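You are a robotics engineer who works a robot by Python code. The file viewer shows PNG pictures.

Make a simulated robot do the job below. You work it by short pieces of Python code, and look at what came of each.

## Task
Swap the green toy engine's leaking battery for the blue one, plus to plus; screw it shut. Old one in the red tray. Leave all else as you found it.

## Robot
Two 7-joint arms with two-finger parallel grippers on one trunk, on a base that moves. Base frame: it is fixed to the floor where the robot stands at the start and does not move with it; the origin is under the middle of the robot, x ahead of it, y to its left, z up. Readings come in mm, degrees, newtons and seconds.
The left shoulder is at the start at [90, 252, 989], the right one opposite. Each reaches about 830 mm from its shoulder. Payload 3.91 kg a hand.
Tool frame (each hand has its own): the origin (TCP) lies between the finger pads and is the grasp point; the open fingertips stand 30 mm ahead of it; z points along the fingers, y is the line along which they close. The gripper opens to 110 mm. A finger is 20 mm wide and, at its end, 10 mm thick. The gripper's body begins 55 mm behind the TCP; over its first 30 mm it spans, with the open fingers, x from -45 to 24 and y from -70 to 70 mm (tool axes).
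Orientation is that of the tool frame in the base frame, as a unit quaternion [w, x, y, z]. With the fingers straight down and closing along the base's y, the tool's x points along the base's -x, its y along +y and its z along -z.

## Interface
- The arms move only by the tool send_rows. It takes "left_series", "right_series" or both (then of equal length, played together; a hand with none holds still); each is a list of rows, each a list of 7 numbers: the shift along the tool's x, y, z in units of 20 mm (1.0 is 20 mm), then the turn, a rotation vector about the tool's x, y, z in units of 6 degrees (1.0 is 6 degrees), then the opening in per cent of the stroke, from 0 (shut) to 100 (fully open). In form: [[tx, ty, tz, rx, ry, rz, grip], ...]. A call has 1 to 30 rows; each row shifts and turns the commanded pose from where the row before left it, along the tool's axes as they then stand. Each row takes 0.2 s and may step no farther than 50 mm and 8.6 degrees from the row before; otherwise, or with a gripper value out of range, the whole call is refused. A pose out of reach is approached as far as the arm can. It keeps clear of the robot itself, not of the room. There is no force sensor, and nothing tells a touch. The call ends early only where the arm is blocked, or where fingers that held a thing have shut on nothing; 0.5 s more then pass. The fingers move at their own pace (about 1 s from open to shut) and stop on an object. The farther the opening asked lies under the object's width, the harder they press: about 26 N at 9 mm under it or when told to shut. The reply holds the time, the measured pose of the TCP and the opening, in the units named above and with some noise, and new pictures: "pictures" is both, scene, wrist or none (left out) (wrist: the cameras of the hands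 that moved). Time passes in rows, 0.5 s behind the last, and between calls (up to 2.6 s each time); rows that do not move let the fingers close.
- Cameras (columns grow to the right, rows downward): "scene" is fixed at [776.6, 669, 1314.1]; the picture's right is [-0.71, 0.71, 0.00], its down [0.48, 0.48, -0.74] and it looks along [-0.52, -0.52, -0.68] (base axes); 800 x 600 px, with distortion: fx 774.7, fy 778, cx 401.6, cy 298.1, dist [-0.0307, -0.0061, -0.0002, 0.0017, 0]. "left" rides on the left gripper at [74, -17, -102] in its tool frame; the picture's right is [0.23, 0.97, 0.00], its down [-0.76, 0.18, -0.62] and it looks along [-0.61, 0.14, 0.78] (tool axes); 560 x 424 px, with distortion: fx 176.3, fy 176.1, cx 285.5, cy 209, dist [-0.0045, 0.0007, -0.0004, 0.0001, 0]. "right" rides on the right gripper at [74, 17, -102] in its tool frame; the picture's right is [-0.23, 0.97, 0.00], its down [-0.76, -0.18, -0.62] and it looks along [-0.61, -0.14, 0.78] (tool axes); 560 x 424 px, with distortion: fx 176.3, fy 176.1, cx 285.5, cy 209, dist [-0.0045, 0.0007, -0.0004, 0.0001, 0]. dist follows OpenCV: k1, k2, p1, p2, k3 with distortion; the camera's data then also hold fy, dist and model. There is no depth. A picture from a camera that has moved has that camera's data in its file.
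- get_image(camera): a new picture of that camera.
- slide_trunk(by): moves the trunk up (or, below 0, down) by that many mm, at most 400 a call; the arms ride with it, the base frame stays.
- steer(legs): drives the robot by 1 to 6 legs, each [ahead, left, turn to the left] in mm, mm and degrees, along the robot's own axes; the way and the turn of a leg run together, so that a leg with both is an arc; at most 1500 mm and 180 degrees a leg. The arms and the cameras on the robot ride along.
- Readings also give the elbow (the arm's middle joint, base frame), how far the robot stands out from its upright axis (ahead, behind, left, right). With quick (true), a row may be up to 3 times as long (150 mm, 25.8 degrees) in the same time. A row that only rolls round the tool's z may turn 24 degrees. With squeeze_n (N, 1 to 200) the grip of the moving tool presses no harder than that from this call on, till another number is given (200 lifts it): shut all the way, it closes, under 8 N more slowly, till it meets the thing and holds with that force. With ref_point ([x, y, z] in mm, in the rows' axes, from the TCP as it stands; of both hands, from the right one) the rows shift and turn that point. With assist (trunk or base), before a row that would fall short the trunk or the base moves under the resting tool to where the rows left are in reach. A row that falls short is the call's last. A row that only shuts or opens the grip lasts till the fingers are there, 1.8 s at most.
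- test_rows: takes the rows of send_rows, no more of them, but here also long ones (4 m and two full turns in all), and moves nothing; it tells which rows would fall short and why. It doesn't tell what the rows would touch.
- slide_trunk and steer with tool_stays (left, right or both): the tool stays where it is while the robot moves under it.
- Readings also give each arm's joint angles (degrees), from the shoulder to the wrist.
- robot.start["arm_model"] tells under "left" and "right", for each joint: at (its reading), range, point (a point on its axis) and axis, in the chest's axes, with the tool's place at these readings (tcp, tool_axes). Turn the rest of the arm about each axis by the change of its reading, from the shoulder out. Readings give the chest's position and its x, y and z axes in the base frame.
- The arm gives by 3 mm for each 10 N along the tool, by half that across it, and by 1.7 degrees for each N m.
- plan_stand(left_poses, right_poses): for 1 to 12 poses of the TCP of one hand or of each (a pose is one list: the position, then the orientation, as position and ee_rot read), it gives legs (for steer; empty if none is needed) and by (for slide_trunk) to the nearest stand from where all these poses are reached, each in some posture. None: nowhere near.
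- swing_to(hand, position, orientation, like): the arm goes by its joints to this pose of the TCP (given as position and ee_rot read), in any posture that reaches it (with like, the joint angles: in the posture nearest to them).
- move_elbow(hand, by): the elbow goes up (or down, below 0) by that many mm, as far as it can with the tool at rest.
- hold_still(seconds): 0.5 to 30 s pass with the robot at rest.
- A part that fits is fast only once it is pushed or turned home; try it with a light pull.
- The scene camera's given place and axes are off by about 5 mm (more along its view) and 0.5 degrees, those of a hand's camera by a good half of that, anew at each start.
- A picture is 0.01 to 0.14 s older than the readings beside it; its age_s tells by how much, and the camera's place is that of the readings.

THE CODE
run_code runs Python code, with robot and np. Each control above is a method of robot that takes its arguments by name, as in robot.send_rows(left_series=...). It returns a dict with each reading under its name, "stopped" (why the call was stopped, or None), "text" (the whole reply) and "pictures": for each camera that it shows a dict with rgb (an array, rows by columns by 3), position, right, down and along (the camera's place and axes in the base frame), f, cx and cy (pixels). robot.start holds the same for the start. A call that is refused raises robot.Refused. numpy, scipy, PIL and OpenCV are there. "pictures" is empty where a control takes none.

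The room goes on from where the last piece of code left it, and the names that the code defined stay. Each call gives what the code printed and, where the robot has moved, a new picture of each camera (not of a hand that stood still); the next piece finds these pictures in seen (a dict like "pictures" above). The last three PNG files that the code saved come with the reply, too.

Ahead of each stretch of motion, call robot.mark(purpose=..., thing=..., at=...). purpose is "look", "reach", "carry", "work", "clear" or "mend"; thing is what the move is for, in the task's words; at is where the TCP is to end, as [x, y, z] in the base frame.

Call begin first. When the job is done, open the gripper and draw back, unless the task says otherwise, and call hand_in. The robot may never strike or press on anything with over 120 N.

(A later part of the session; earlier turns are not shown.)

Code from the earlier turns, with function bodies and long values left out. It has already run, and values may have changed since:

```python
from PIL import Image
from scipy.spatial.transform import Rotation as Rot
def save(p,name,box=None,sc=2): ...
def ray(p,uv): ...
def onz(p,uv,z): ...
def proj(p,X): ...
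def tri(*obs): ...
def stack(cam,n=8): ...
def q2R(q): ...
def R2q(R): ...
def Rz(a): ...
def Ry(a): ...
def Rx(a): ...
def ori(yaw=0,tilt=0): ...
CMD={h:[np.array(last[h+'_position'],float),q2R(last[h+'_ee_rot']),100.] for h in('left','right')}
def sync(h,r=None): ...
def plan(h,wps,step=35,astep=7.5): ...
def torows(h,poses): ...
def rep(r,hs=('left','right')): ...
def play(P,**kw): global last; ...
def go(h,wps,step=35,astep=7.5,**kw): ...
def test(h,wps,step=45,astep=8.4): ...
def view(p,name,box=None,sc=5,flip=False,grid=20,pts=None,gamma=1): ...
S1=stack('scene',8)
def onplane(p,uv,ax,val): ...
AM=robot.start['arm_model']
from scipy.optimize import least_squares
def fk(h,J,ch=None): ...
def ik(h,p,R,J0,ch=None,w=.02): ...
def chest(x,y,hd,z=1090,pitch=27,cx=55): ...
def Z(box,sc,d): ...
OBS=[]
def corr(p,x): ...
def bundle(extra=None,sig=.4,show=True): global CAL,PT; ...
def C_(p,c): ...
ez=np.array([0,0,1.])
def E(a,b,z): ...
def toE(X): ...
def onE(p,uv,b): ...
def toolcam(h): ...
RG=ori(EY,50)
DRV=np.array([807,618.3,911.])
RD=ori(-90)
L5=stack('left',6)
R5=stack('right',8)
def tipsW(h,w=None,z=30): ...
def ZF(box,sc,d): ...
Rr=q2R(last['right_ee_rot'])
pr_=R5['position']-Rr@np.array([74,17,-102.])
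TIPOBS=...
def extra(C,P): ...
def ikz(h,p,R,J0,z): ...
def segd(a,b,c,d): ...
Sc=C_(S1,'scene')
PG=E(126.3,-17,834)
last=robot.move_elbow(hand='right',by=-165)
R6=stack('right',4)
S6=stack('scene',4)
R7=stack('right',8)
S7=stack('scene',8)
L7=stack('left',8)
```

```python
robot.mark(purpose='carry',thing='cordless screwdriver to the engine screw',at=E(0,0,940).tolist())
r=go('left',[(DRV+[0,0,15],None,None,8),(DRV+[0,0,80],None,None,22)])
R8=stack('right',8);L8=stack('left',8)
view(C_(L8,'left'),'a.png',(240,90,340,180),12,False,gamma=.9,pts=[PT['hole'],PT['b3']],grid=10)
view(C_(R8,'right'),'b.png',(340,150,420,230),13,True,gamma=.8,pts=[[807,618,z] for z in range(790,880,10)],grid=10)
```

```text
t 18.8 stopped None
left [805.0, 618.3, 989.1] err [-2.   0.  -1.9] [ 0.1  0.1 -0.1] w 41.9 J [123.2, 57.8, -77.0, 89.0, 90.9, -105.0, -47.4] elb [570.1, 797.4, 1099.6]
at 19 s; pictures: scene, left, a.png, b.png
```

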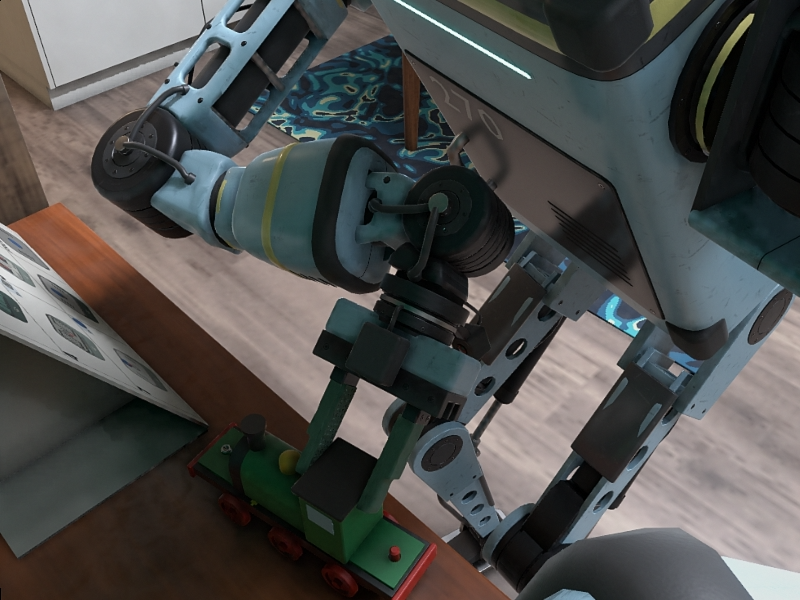

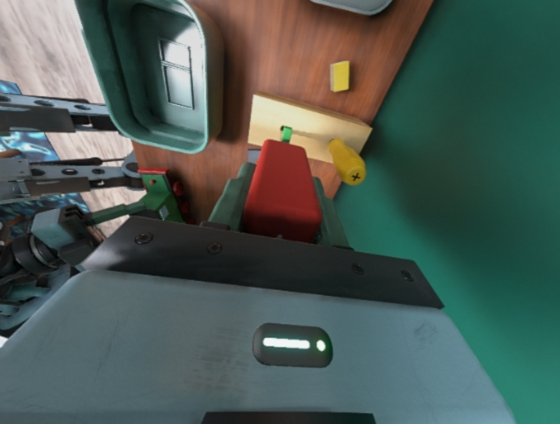

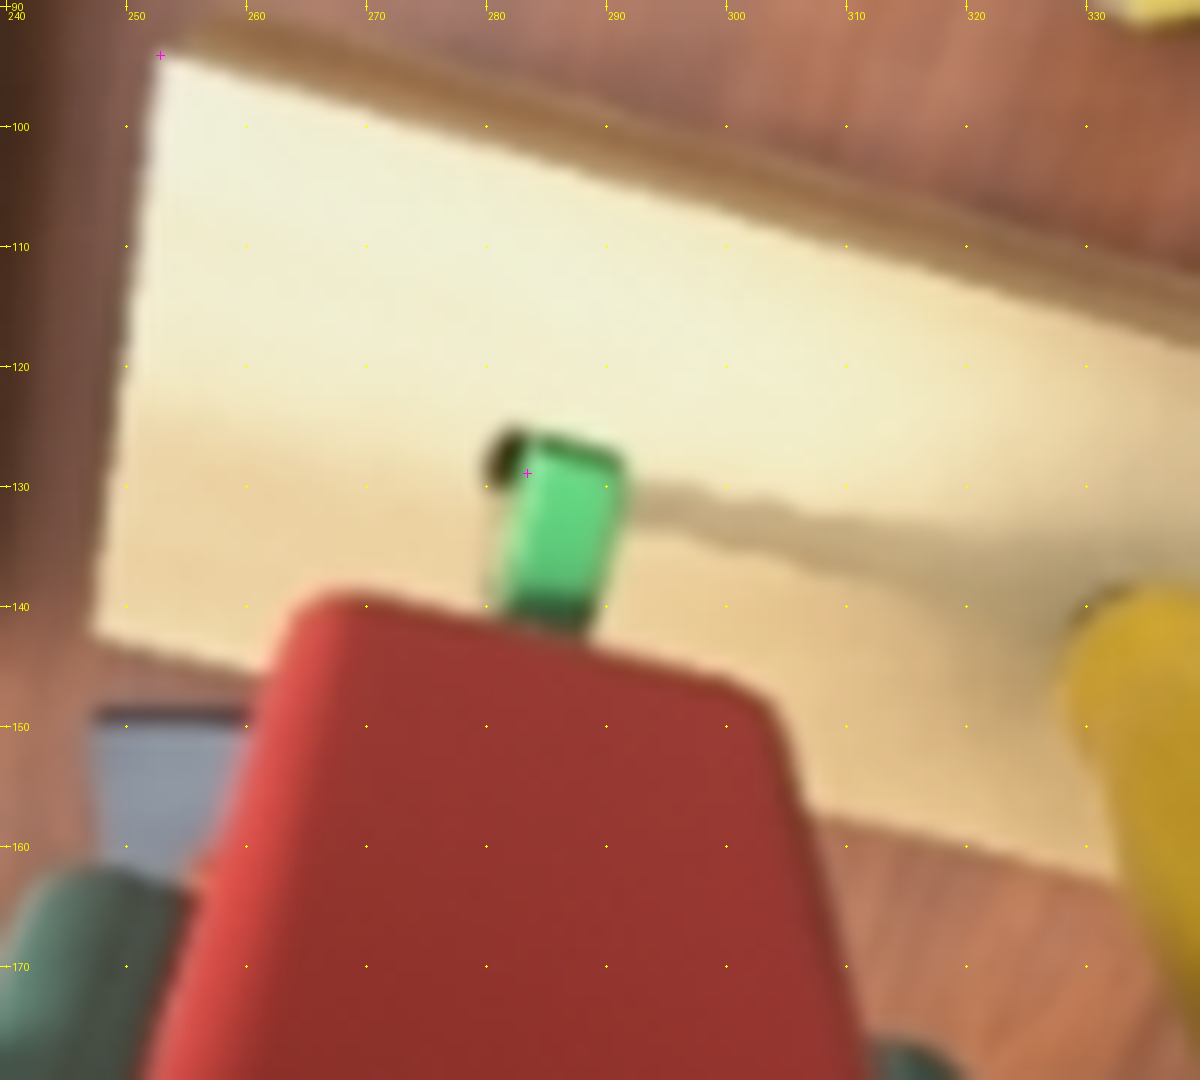

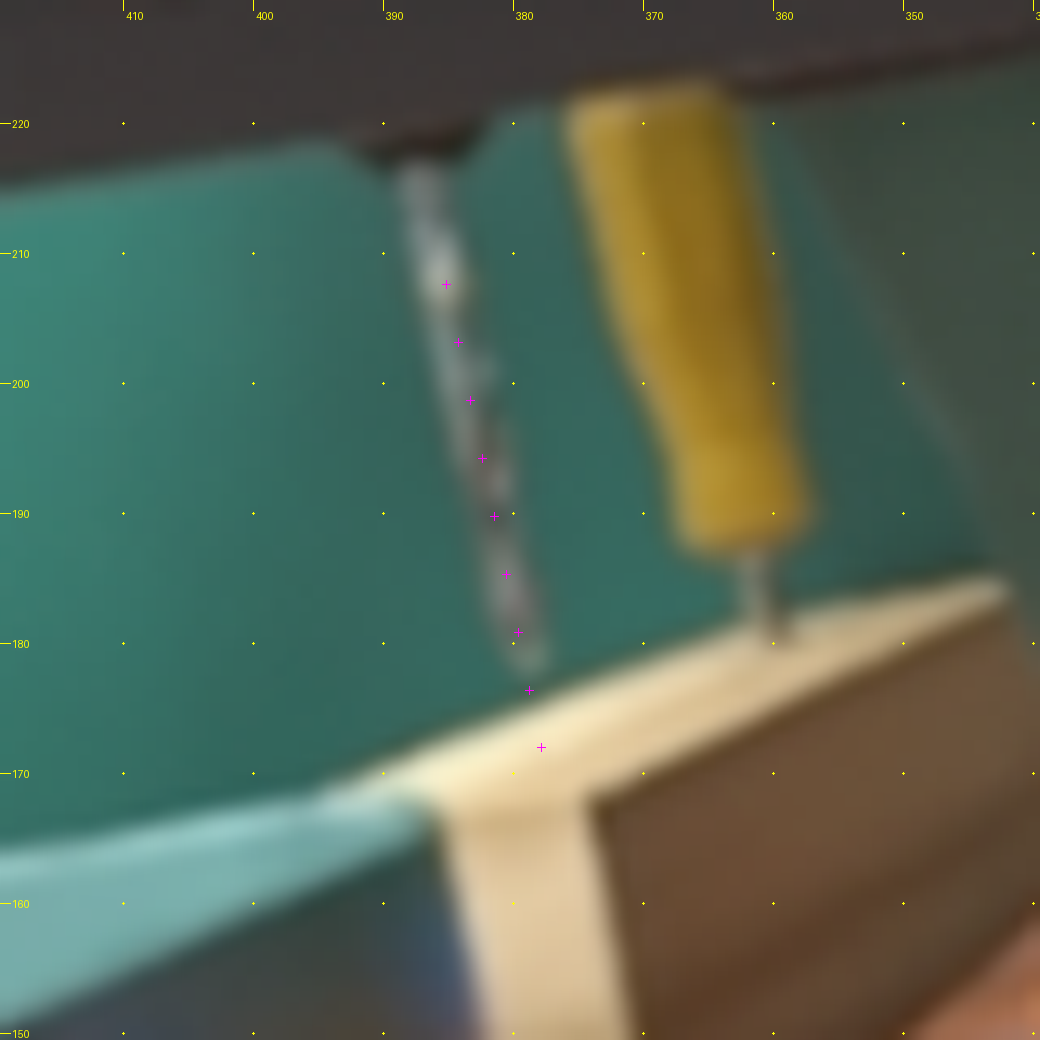

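```python
print(last['chest position'])
def smooth(h,pts,R1=None,g1=None,step=30,ease=True,astep=7):
    # one flowing curve through the corner points (Bezier), turning on the way
    p,R,g=CMD[h];P=np.array([p]+[np.array(x,float) for x in pts]);R1=R if R1 is None else R1;g1=g if g1 is None else g1
    from scipy.interpolate import BSpline
    k=min(2,len(P)-1);kn=np.r_[[0]*k,np.linspace(0,1,len(P)-k+1),[1]*k]
    C=BSpline(kn,P,k)(np.linspace(0,1,400));s=np.r_[0,np.cumsum(np.linalg.norm(np.diff(C,axis=0),axis=1))]
    rv=Rot.from_matrix(R.T@R1).as_rotvec()
    n=int(np.ceil(1.4*max(s[-1]/step,np.degrees(np.linalg.norm(rv))/astep,1)))
    out=[]
    for t in np.linspace(0,1,n+1)[1:]:
        u=t-.4*np.sin(2*np.pi*t)/(2*np.pi)
        out.append((np.array([np.interp(u*s[-1],s,C[:,i]) for i in range(3)]),R@Rot.from_rotvec(rv*u).as_matrix(),float(np.clip(g+(g1-g)*u,0,100))))
    return out
def tst(P): print(robot.test_rows(**{h+'_series':torows(h,P[h]) for h in P})['text'])
pl=smooth('left',[[790,570,1010],E(0,110,1000),E(0,0,966)],step=36)
print(len(pl),[p[0].round(0) for p in pl]);tst({'left':pl})
```

```text
[251.2, 332.1, 1093.2]
17 [array([802., 604., 996.]), array([797., 589., 999.]), array([ 791.,  570., 1002.]), array([ 784.,  549., 1004.]), array([ 776.,  524., 1005.]), array([ 767.,  495., 1006.]), array([ 757.,  464., 1006.]), array([ 747.,  431., 1005.]), array([ 735.,  397., 1003.]), array([ 720.,  366., 1000.]), array([702., 339., 996.]), array([682., 317., 991.]), array([662., 300., 986.]), array([644., 289., 980.]), array([626., 281., 975.]), array([611., 276., 971.]), array([597., 273., 966.])]
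every row is in reach
at 19 s; pictures: scene
```

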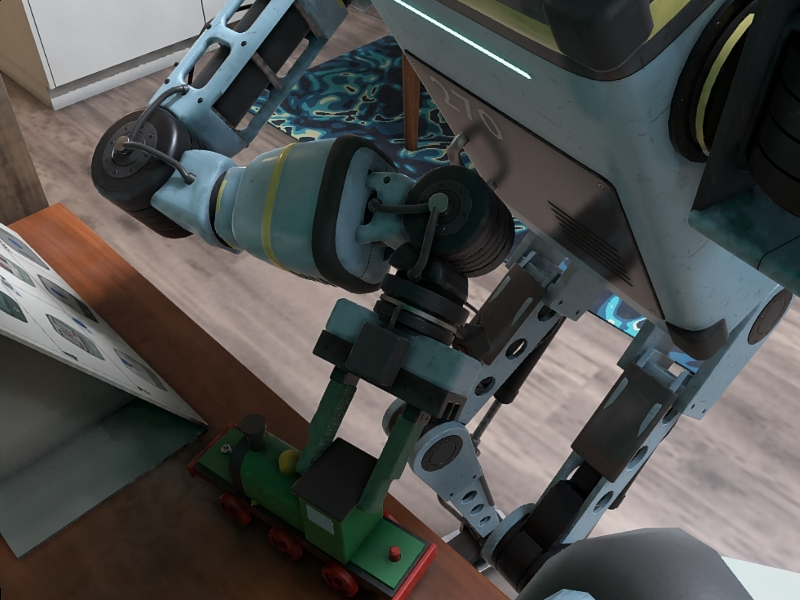

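```python
r=play({'left':pl});rep(last)
def look3(n=6):
    global Ls,Rs,Ss
    Ls,Rs,Ss=C_(stack('left',n),'left'),C_(stack('right',n),'right'),C_(stack('scene',n),'scene')
def tcp_from(p,h):
    # averaged tool pose out of a stacked (corrected) picture
    A=np.c_[p['right'],p['down'],p['along']]@Rot.from_rotvec(np.radians(CAL[h][3:])).as_matrix().T
    pos=p['position']-A@CAL[h][:3]; s=1 if h=='left' else -1
    M=np.array([[.226*s,.974,0],[-.762,.177*s,-.623],[-.607,.141*s,.782]]).T;U,_,V=np.linalg.svd(M);R=A@(U@V).T
    return pos-R@np.array([74,-17.2*s,-102.5]),R
look3()
pL,RL=tcp_from(Ls,'left');tip=pL+RL@[0,0,188];print(pL,tip)
view(Ss,'a.png',(170,300,290,480),7,False,gamma=.6,pts=[tip,PT['screw']],grid=10)
view(Rs,'b.png',(110,130,190,240),11,True,gamma=.6,pts=[tip,PT['screw']],grid=10)
view(Ls,'c.png',(250,110,320,170),15,False,gamma=.6,pts=[tip,PT['screw']],grid=10)
```

```text
t 22.6 stopped None
left [597.0, 274.5, 965.5] err [ 0.3  1.6 -0.5] [ 0.1 -0.1 -0.2] w 41.9 J [126.1, 16.1, -83.0, 109.7, 97.6, -96.3, 15.5] elb [653.0, 576.8, 1119.8]
t 22.6 stopped None
left [597.0, 274.5, 965.5] err [ 0.3  1.6 -0.5] [ 0.1 -0.1 -0.2] w 41.9 J [126.1, 16.1, -83.0, 109.7, 97.6, -96.3, 15.5] elb [653.0, 576.8, 1119.8]
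right [557.0, 394.9, 833.9] err [ 0.4  1.  -0.1] [0.6 0.  0. ] w 46.4 J [88.7, -3.0, -97.0, 121.0, 7.9, -105.5, 87.8] elb [500.6, 74.6, 906.6]
[596.764 274.959 964.996] [597.025 275.284 776.997]
at 23 s; pictures: scene, left, a.png, b.png, c.png
```

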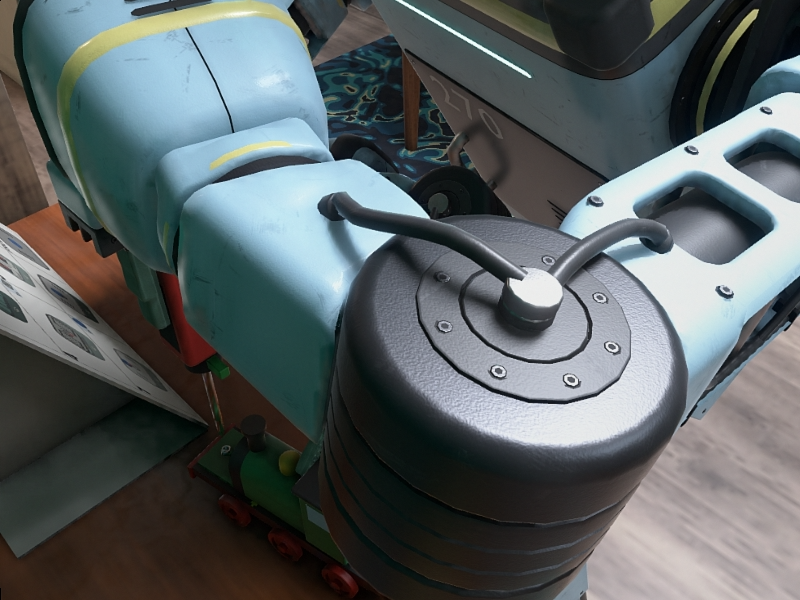

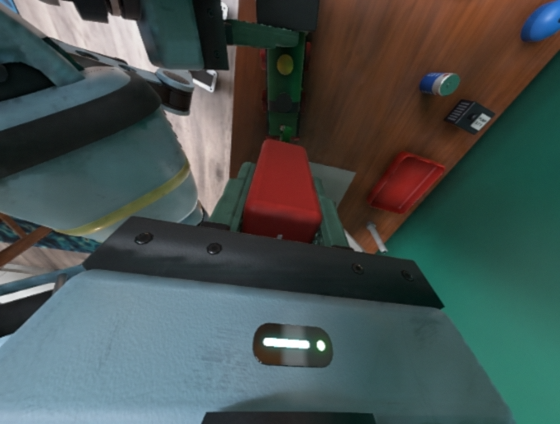

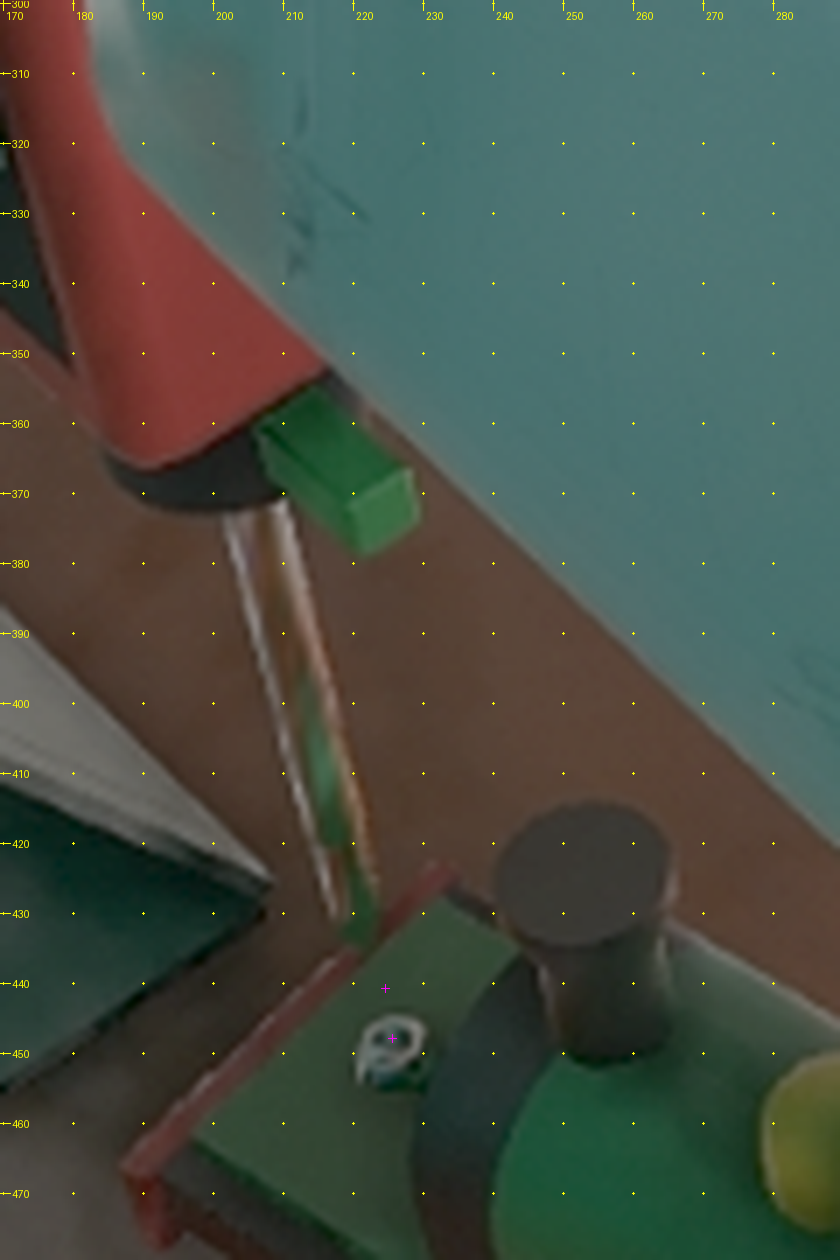

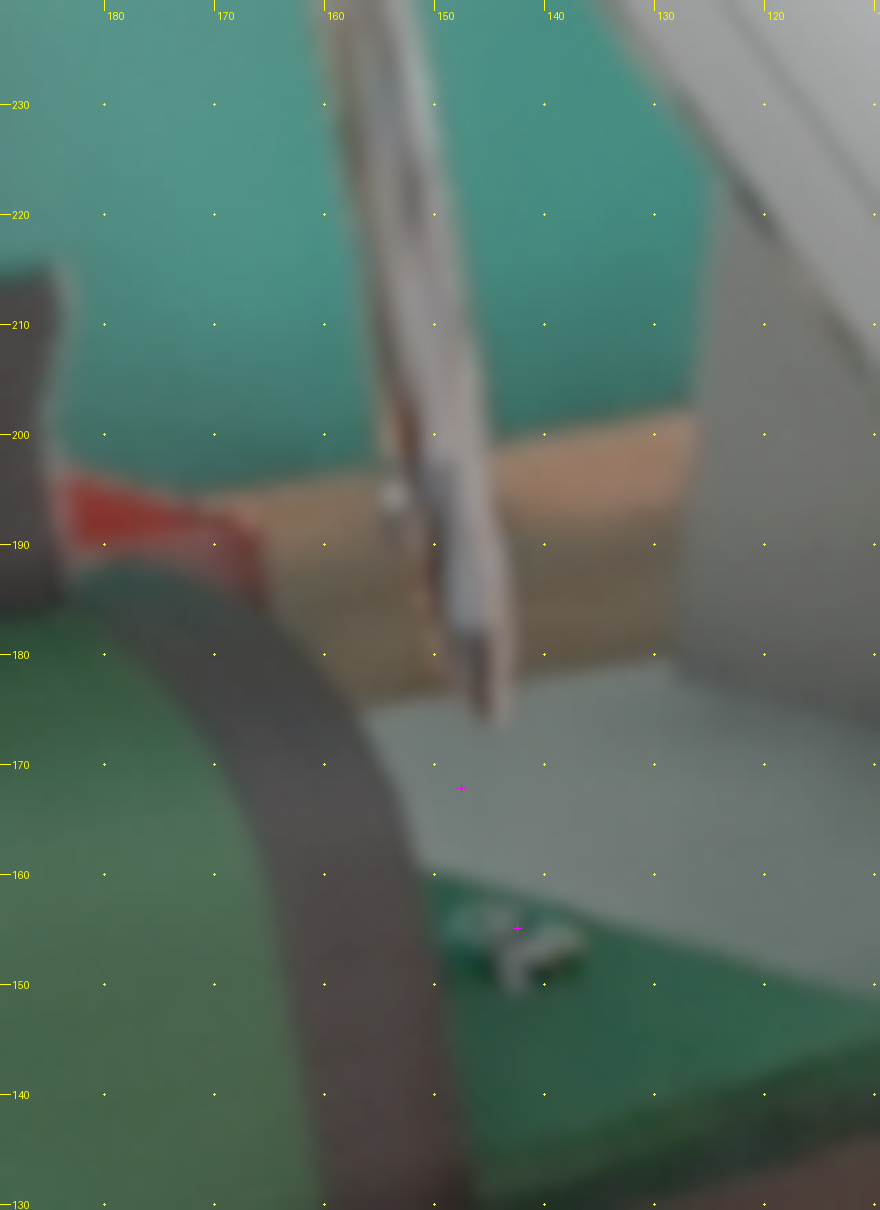

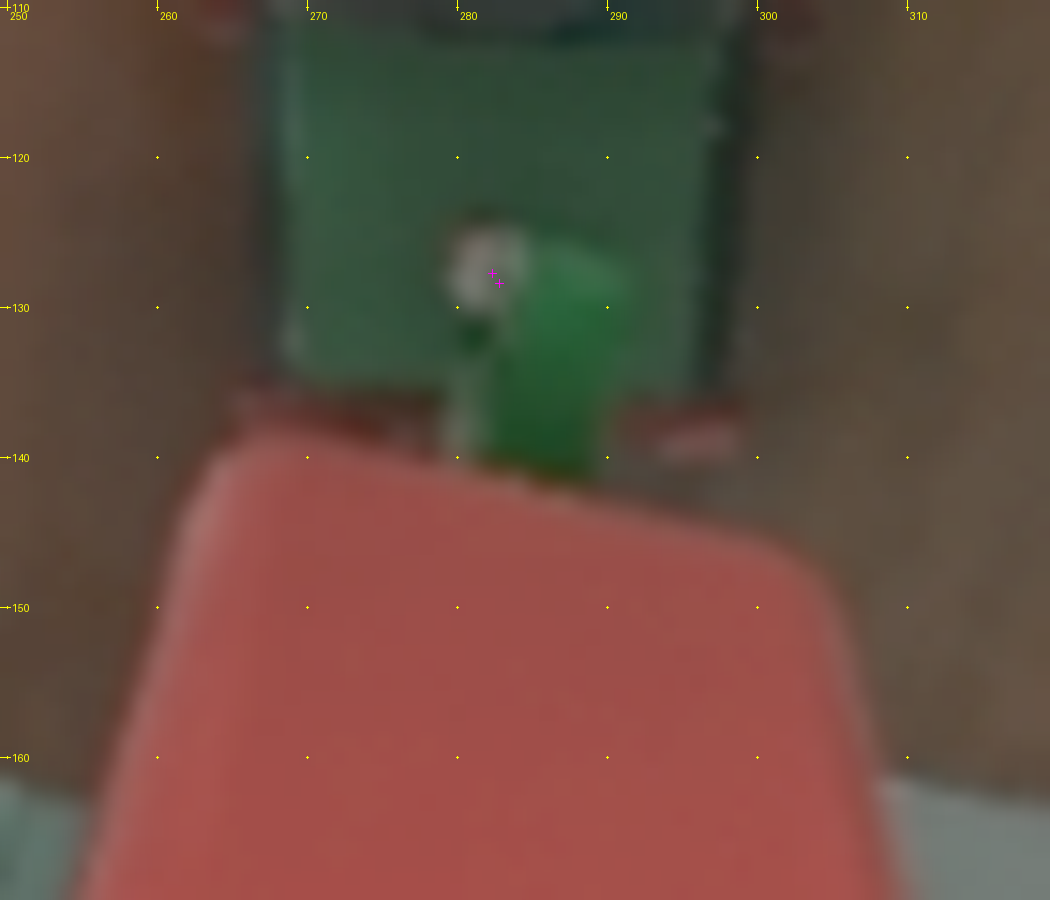

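```python
t_,e_=tri((Ss,(220.7,435.4)),(Rs,(145.0,173.3)));s_,e2_=tri((Ss,(225.5,448.2)),(Rs,(142.7,155)))
n_=tri((Ss,(205.7,370)),(Rs,(156.2,239.5)))
print(t_,e_,s_,e2_,'offset',s_-t_,'tip in tool',RL.T@(t_-pL),n_)
# the shaft's axis from the two planes through it
def plane(p,a,b):
    o,d1=ray(p,a);_,d2=ray(p,b);n=np.cross(d1,d2);return o,n/np.linalg.norm(n)
(o1,n1),(o2,n2)=plane(Ss,(206.2,372.5),(219.7,430)),plane(Rs,(156.2,239.5),(146.5,181))
for z in(900,850,783,764): print(z,np.linalg.solve([n1,n2,ez],[n1@o1,n2@o2,z]))
Sh,Rh,Lh=Ss,Rs,Ls
```

```text
[597.6 271.7 781.5] [0.1, 0.1] [596.8 273.  764.3] [0.0, 0.0] offset [ -0.8   1.3 -17.2] tip in tool [ -3.575   0.585 183.491] (array([595.2, 267.6, 848.7]), [6.6, 6.6])
900 [596.237 272.632 900.   ]
850 [596.776 272.398 850.   ]
783 [597.499 272.084 783.   ]
764 [597.703 271.995 764.   ]
at 23 s; pictures: none, as the robot has not moved
```

```python
PS=CMD['left'][0]+[-.9,1.1,-17.2]   # commanded TCP with the tip level with the head's top
robot.mark(purpose='work',thing='engine screw: undo it',at=(PS-[0,0,5]).tolist())
def chk(n=6,names=('a.png','b.png')):
    global pL,RL
    look3(n);pL,RL=tcp_from(Ls,'left');pR,RR=tcp_from(Rs,'right')
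    print('L',pL.round(2),'err',(pL-CMD['left'][0]).round(2),np.degrees(Rot.from_matrix(RL@CMD['left'][1].T).as_rotvec()).round(2),'R err',(pR-CMD['right'][0]).round(2),np.degrees(Rot.from_matrix(RR@CMD['right'][1].T).as_rotvec()).round(2))
    view(Ss,names[0],(180,400,270,480),10,False,gamma=.6,pts=[PT['screw']],grid=10)
    view(Rs,names[1],(100,120,180,200),11,True,gamma=.6,pts=[PT['screw']],grid=10)
r=go('left',[(PS+[0,0,6],None,None,6),(PS-[0,0,1],None,None,3.5)])
chk()
```

```text
t 23.7 stopped None
left [596.9, 273.4, 947.2] err [ 1.1 -0.6 -0.6] [ 0.1 -0.1 -0.1] w 41.9 J [124.4, 16.3, -84.4, 110.4, 95.5, -95.1, 15.7] elb [649.5, 575.1, 1107.6]
L [595.43 274.35 946.76] err [-0.33  0.33 -1.04] [ 0.05 -0.06 -0.13] R err [ 1.5  -0.18 -0.06] [ 0.61 -0.08 -0.08]
at 24 s; pictures: scene, left, a.png, b.png
```

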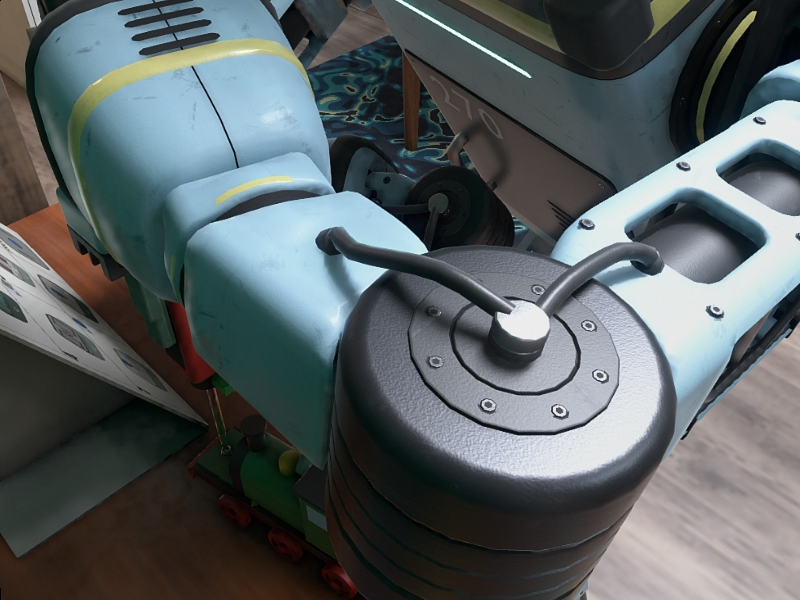

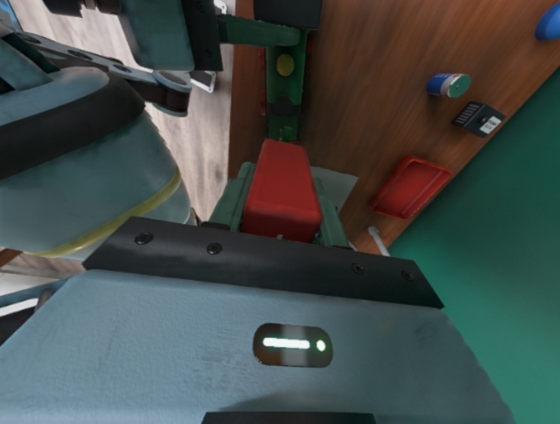

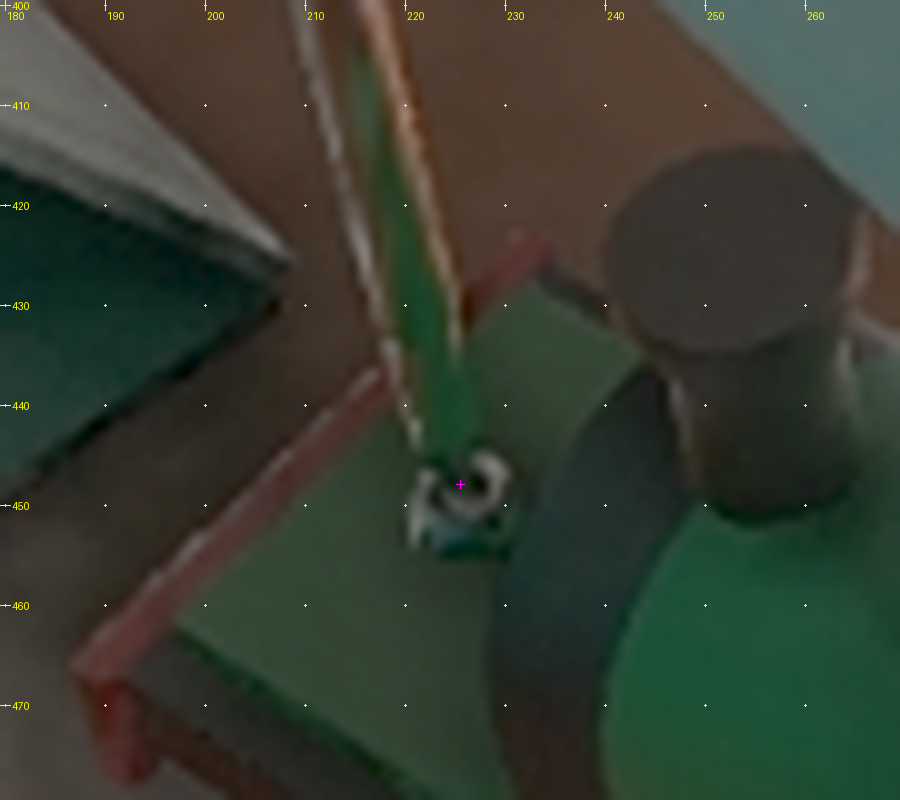

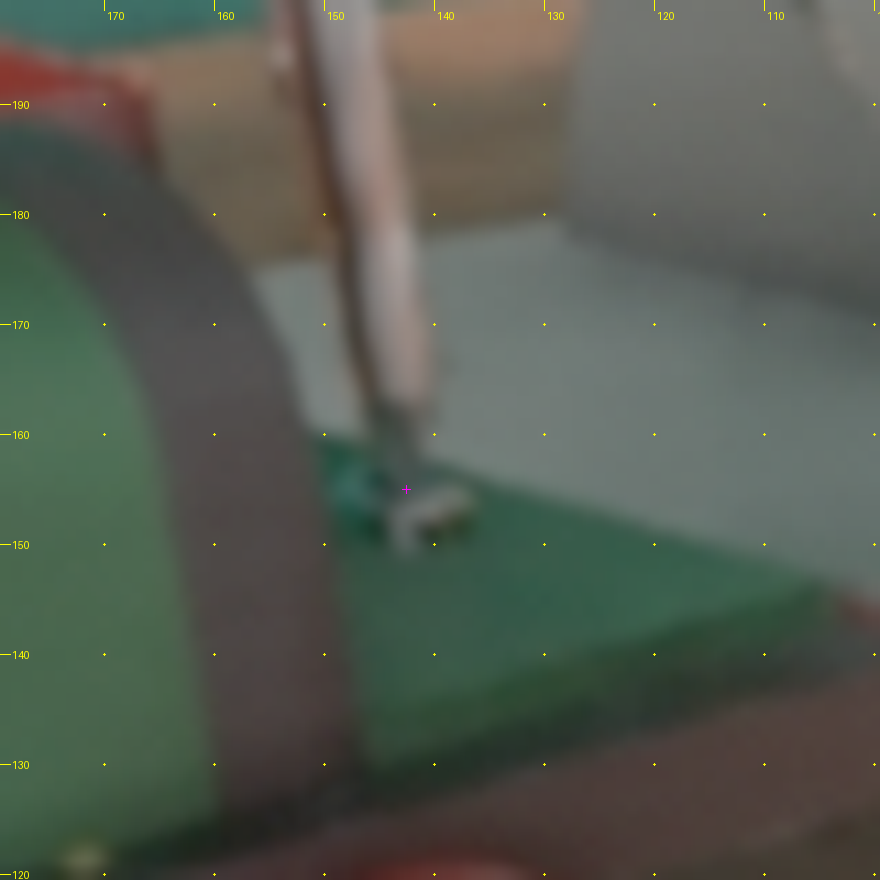

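```python
Sa,Ra=Ss,Rs
r=go('left',[(PS-[0,0,7],None,None,2),(None,None,None),(None,None,None)])
chk()
```

```text
t 24.8 stopped None
left [596.1, 273.6, 943.7] err [ 0.3 -0.4  1.9] [ 0.1 -0.4 -0.2] w 41.9 J [124.1, 16.4, -84.6, 110.6, 94.9, -95.0, 15.8] elb [649.5, 576.5, 1107.4]
L [596.53 274.33 945.08] err [0.76 0.31 3.28] [ 0.08 -0.4  -0.1 ] R err [ 0.9  -0.26 -0.02] [ 0.52 -0.1  -0.1 ]
at 26 s; pictures: scene, a.png, b.png
```

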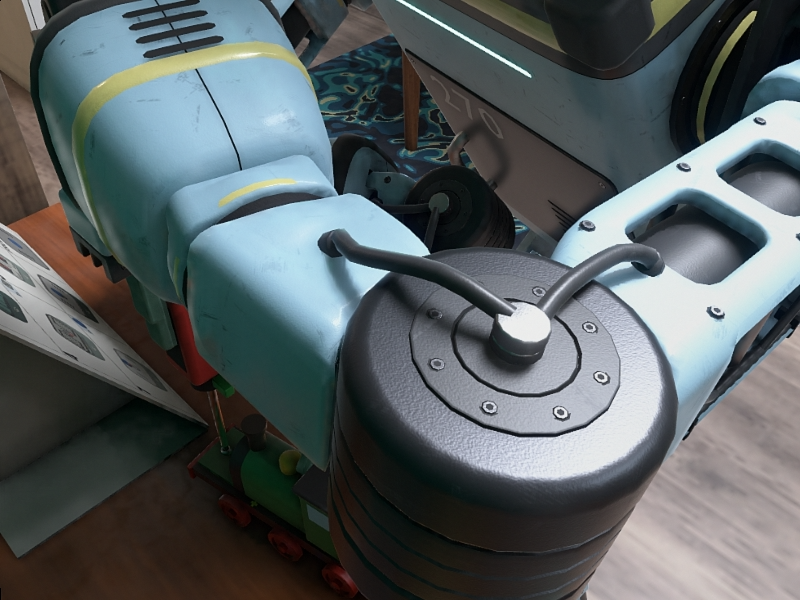

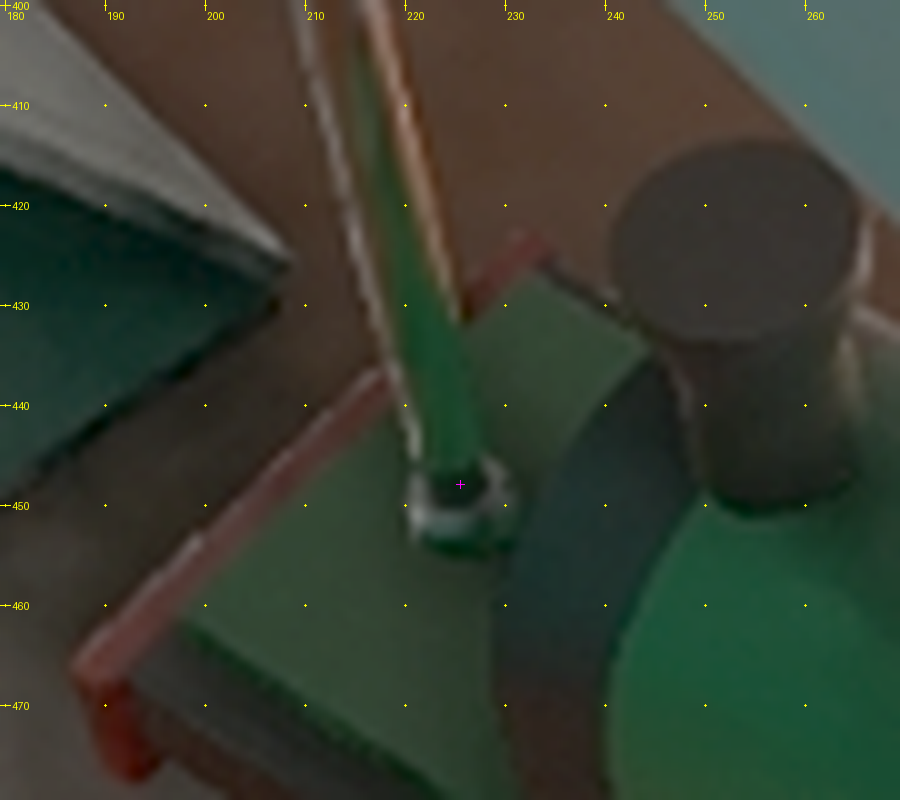

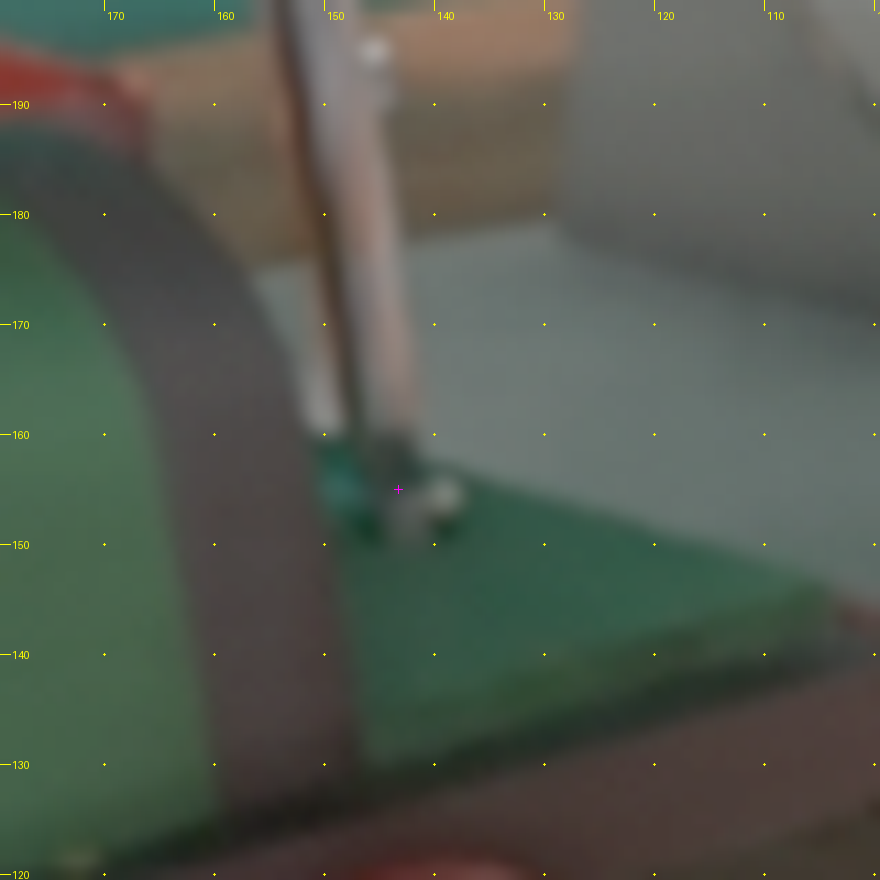

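```python
def strip(ims,box,name,sc=8,flip=False,gamma=.55,cols=None):
    o=[]
    for p in ims:
        a=(255*(p['rgb']/255.)**gamma).astype(np.uint8);im=Image.fromarray(a).crop(box);im=im.resize((im.width*sc,im.height*sc),Image.LANCZOS)
        o.append(np.array(im.rotate(180) if flip else im))
    Image.fromarray(np.hstack(o)).save(name)
Sb,Rb=Ss,Rs
last=robot.hold_still(seconds=1);rep(last)
chk(3)
strip([Sa,Sb,Ss],(205,420,250,470),'a.png',11);strip([Ra,Rb,Ss],(122,135,167,185),'b.png',11,True)
```

```text
t 29.9 stopped None
left [596.5, 274.7, 947.3] err [0.7 0.7 5.5] [ 0.  -0.5 -0.2] w 41.9 J [124.4, 16.4, -84.3, 110.8, 95.1, -95.2, 15.9] elb [650.0, 577.4, 1110.7]
right [557.0, 393.6, 834.6] err [ 0.4 -0.3  0.6] [ 0.5 -0.2 -0. ] w 46.4 J [88.7, -3.0, -97.0, 121.0, 7.9, -105.7, 87.8] elb [500.6, 74.6, 906.6]
L [595.61 274.86 948.03] err [-0.15  0.84  6.23] [ 0.   -0.46 -0.16] R err [-0.69  0.04  0.33] [ 0.5  -0.2  -0.06]
at 31 s; pictures: scene, a.png, b.png
```

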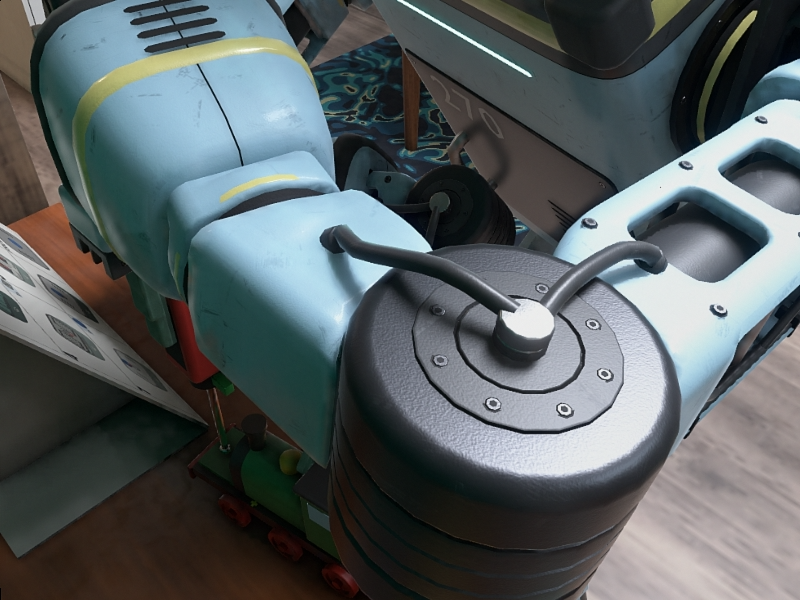

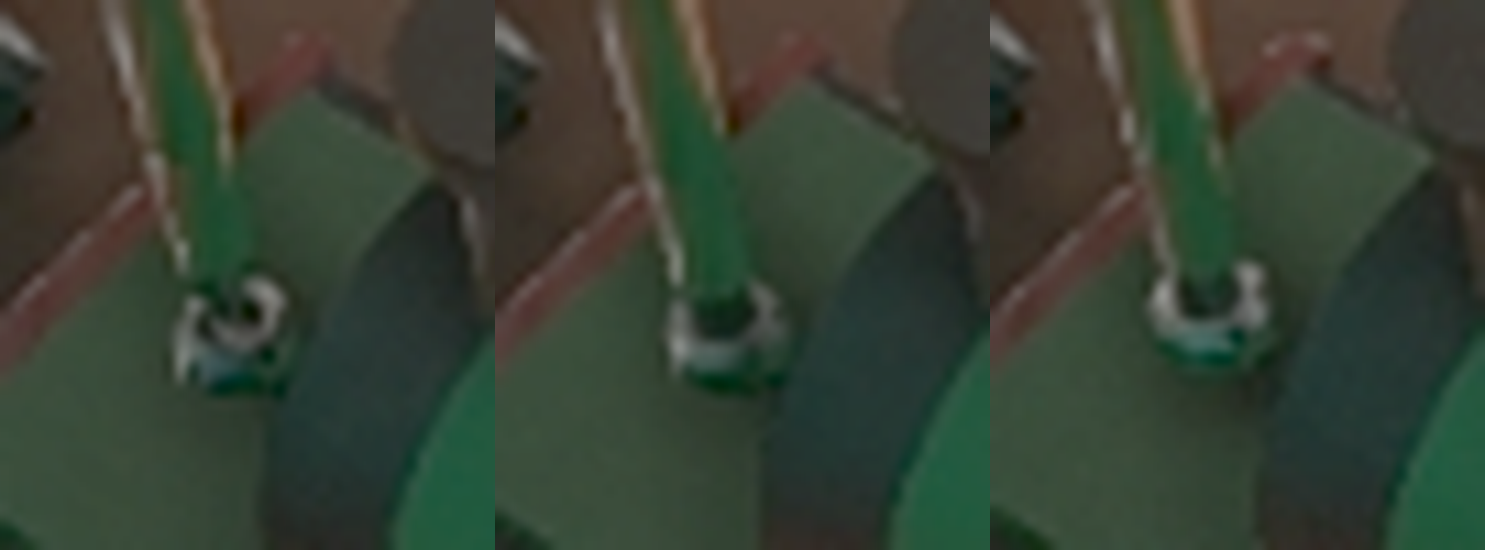

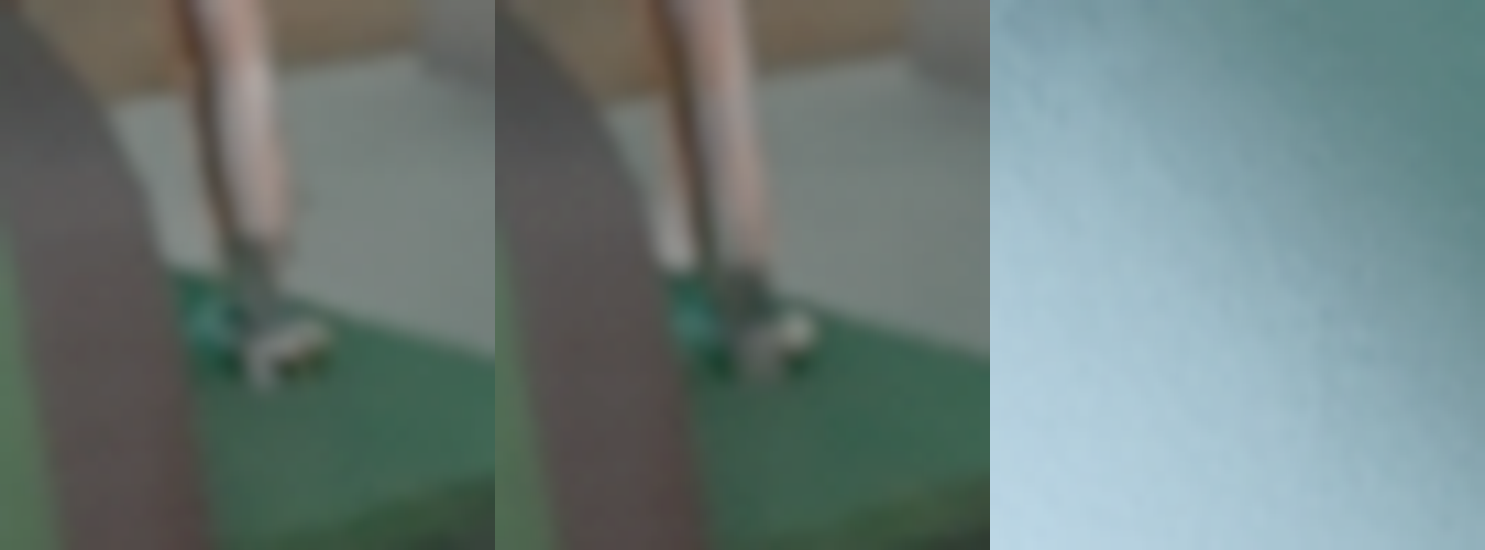

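```python
Sc_,Rc_=Ss,Rs
zs=[]
r=robot.get_image(camera='left');z=tcp_from(C_(r['pictures']['left'],'left'),'left')[0][2];print(z)
for i in range(5):
    p=CMD['left'][0].copy();p[2]=max(p[2],z-2.8)
    c=CMD['left'][0]
    r=play({'left':[(c+(p-c)*t,RD,0) for t in np.linspace(0,1,7)[1:]]})
    z=r['left_position'][2];zs.append(z)
    if len(zs)>=2 and zs[-1]-zs[max(0,len(zs)-3)]<.35: break
chk(3)
strip([Sa,Sc_,Ss],(205,420,250,470),'a.png',11);strip([Ra,Rc_,Rs],(122,135,167,185),'b.png',11,True)
```

```text
948.0564837194075
t 34.0 stopped None
left [596.9, 274.2, 947.4] err [1.1 0.2 2.1] [ 0.  -0.3 -0.3] w 41.9 J [124.4, 16.3, -84.3, 110.5, 95.3, -95.2, 15.8] elb [649.4, 576.6, 1108.0]
t 35.3 stopped None
left [597.0, 274.3, 947.4] err [1.2 0.3 2.1] [ 0.2 -0.4 -0.2] w 41.9 J [124.4, 16.3, -84.3, 110.5, 95.2, -95.2, 15.8] elb [649.4, 576.6, 1108.0]
L [596.59 273.88 948.74] err [ 0.83 -0.14  3.49] [ 0.05 -0.35 -0.02] R err [-0.59  0.02  0.07] [ 0.42 -0.14 -0.11]
at 36 s; pictures: scene, a.png, b.png
```

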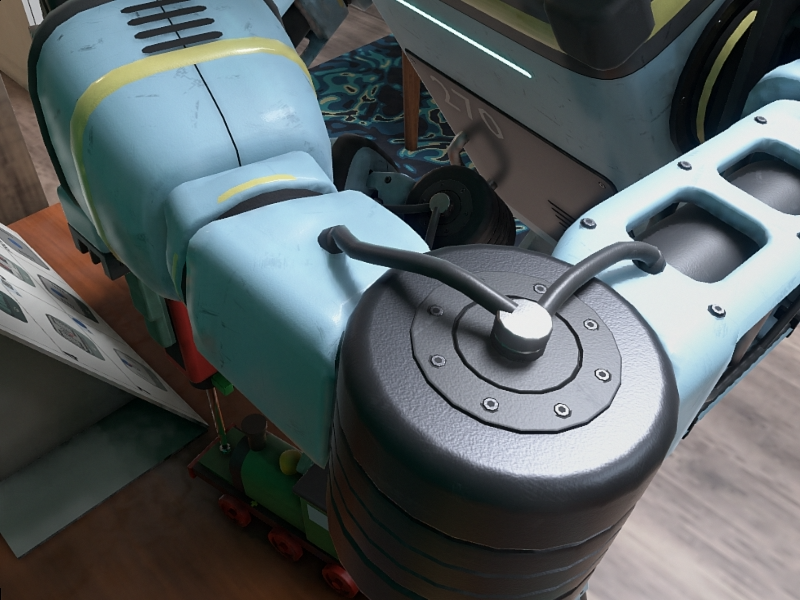

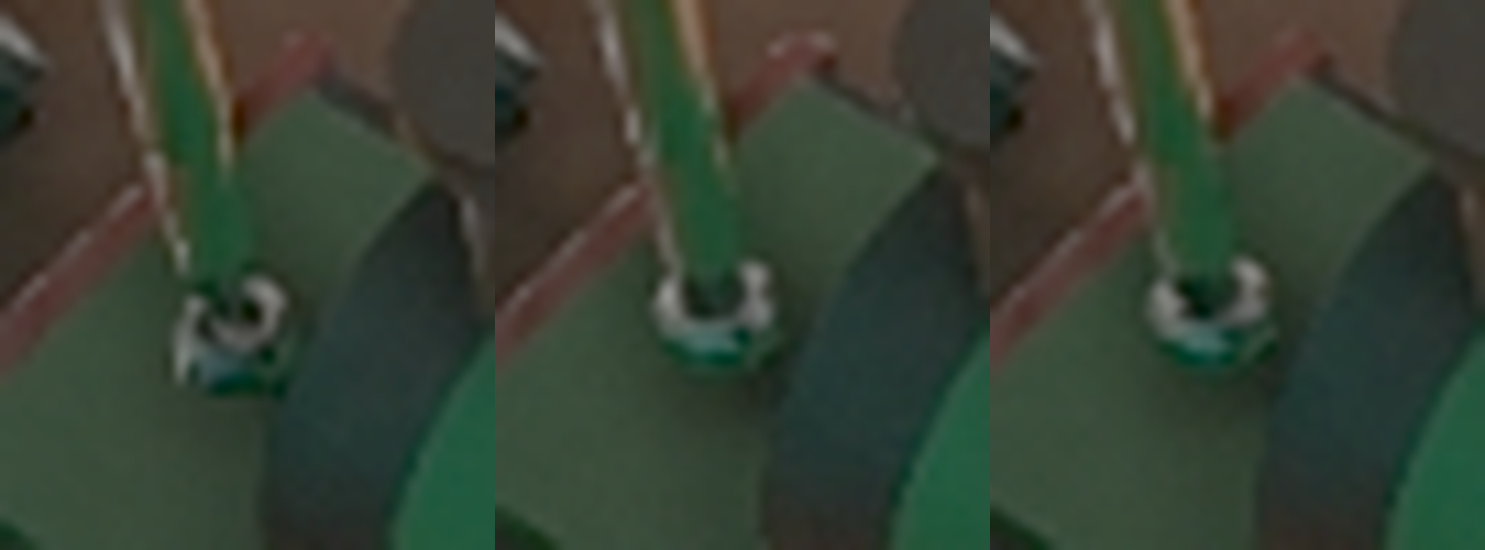

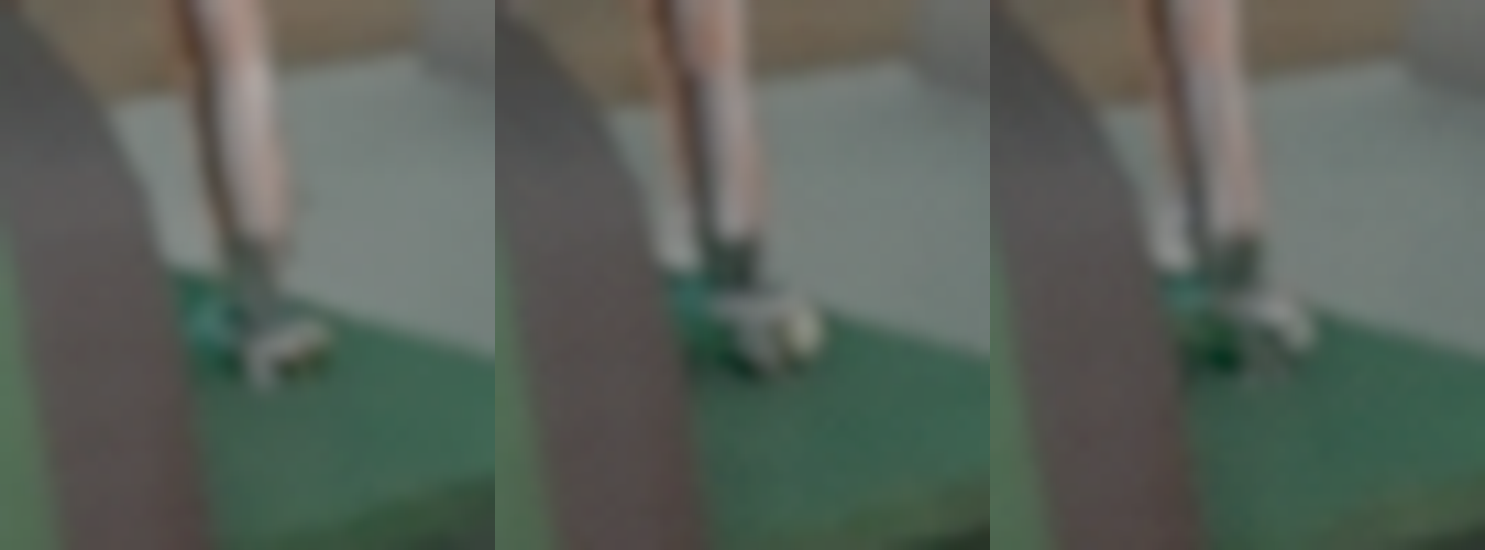

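```python
robot.mark(purpose='clear',thing='cordless screwdriver off the screw',at=(PS+[0,0,25]).tolist())
r=go('left',[(PS+[0,0,5],None,None,4),(PS+[0,0,25],None,None,10)])
chk(5)
```

```text
t 37.5 stopped None
left [596.3, 274.9, 974.0] err [0.5 0.9 0.2] [ 0.1 -0.1 -0.3] w 41.9 J [126.4, 16.0, -81.8, 109.4, 98.3, -97.4, 15.6] elb [646.8, 574.2, 1119.9]
L [596.33 273.46 972.39] err [ 0.56 -0.56 -1.41] [ 0.1  -0.04 -0.03] R err [-0.29 -0.1  -0.06] [ 0.41 -0.13 -0.11]
at 37 s; pictures: scene, left, a.png, b.png
```

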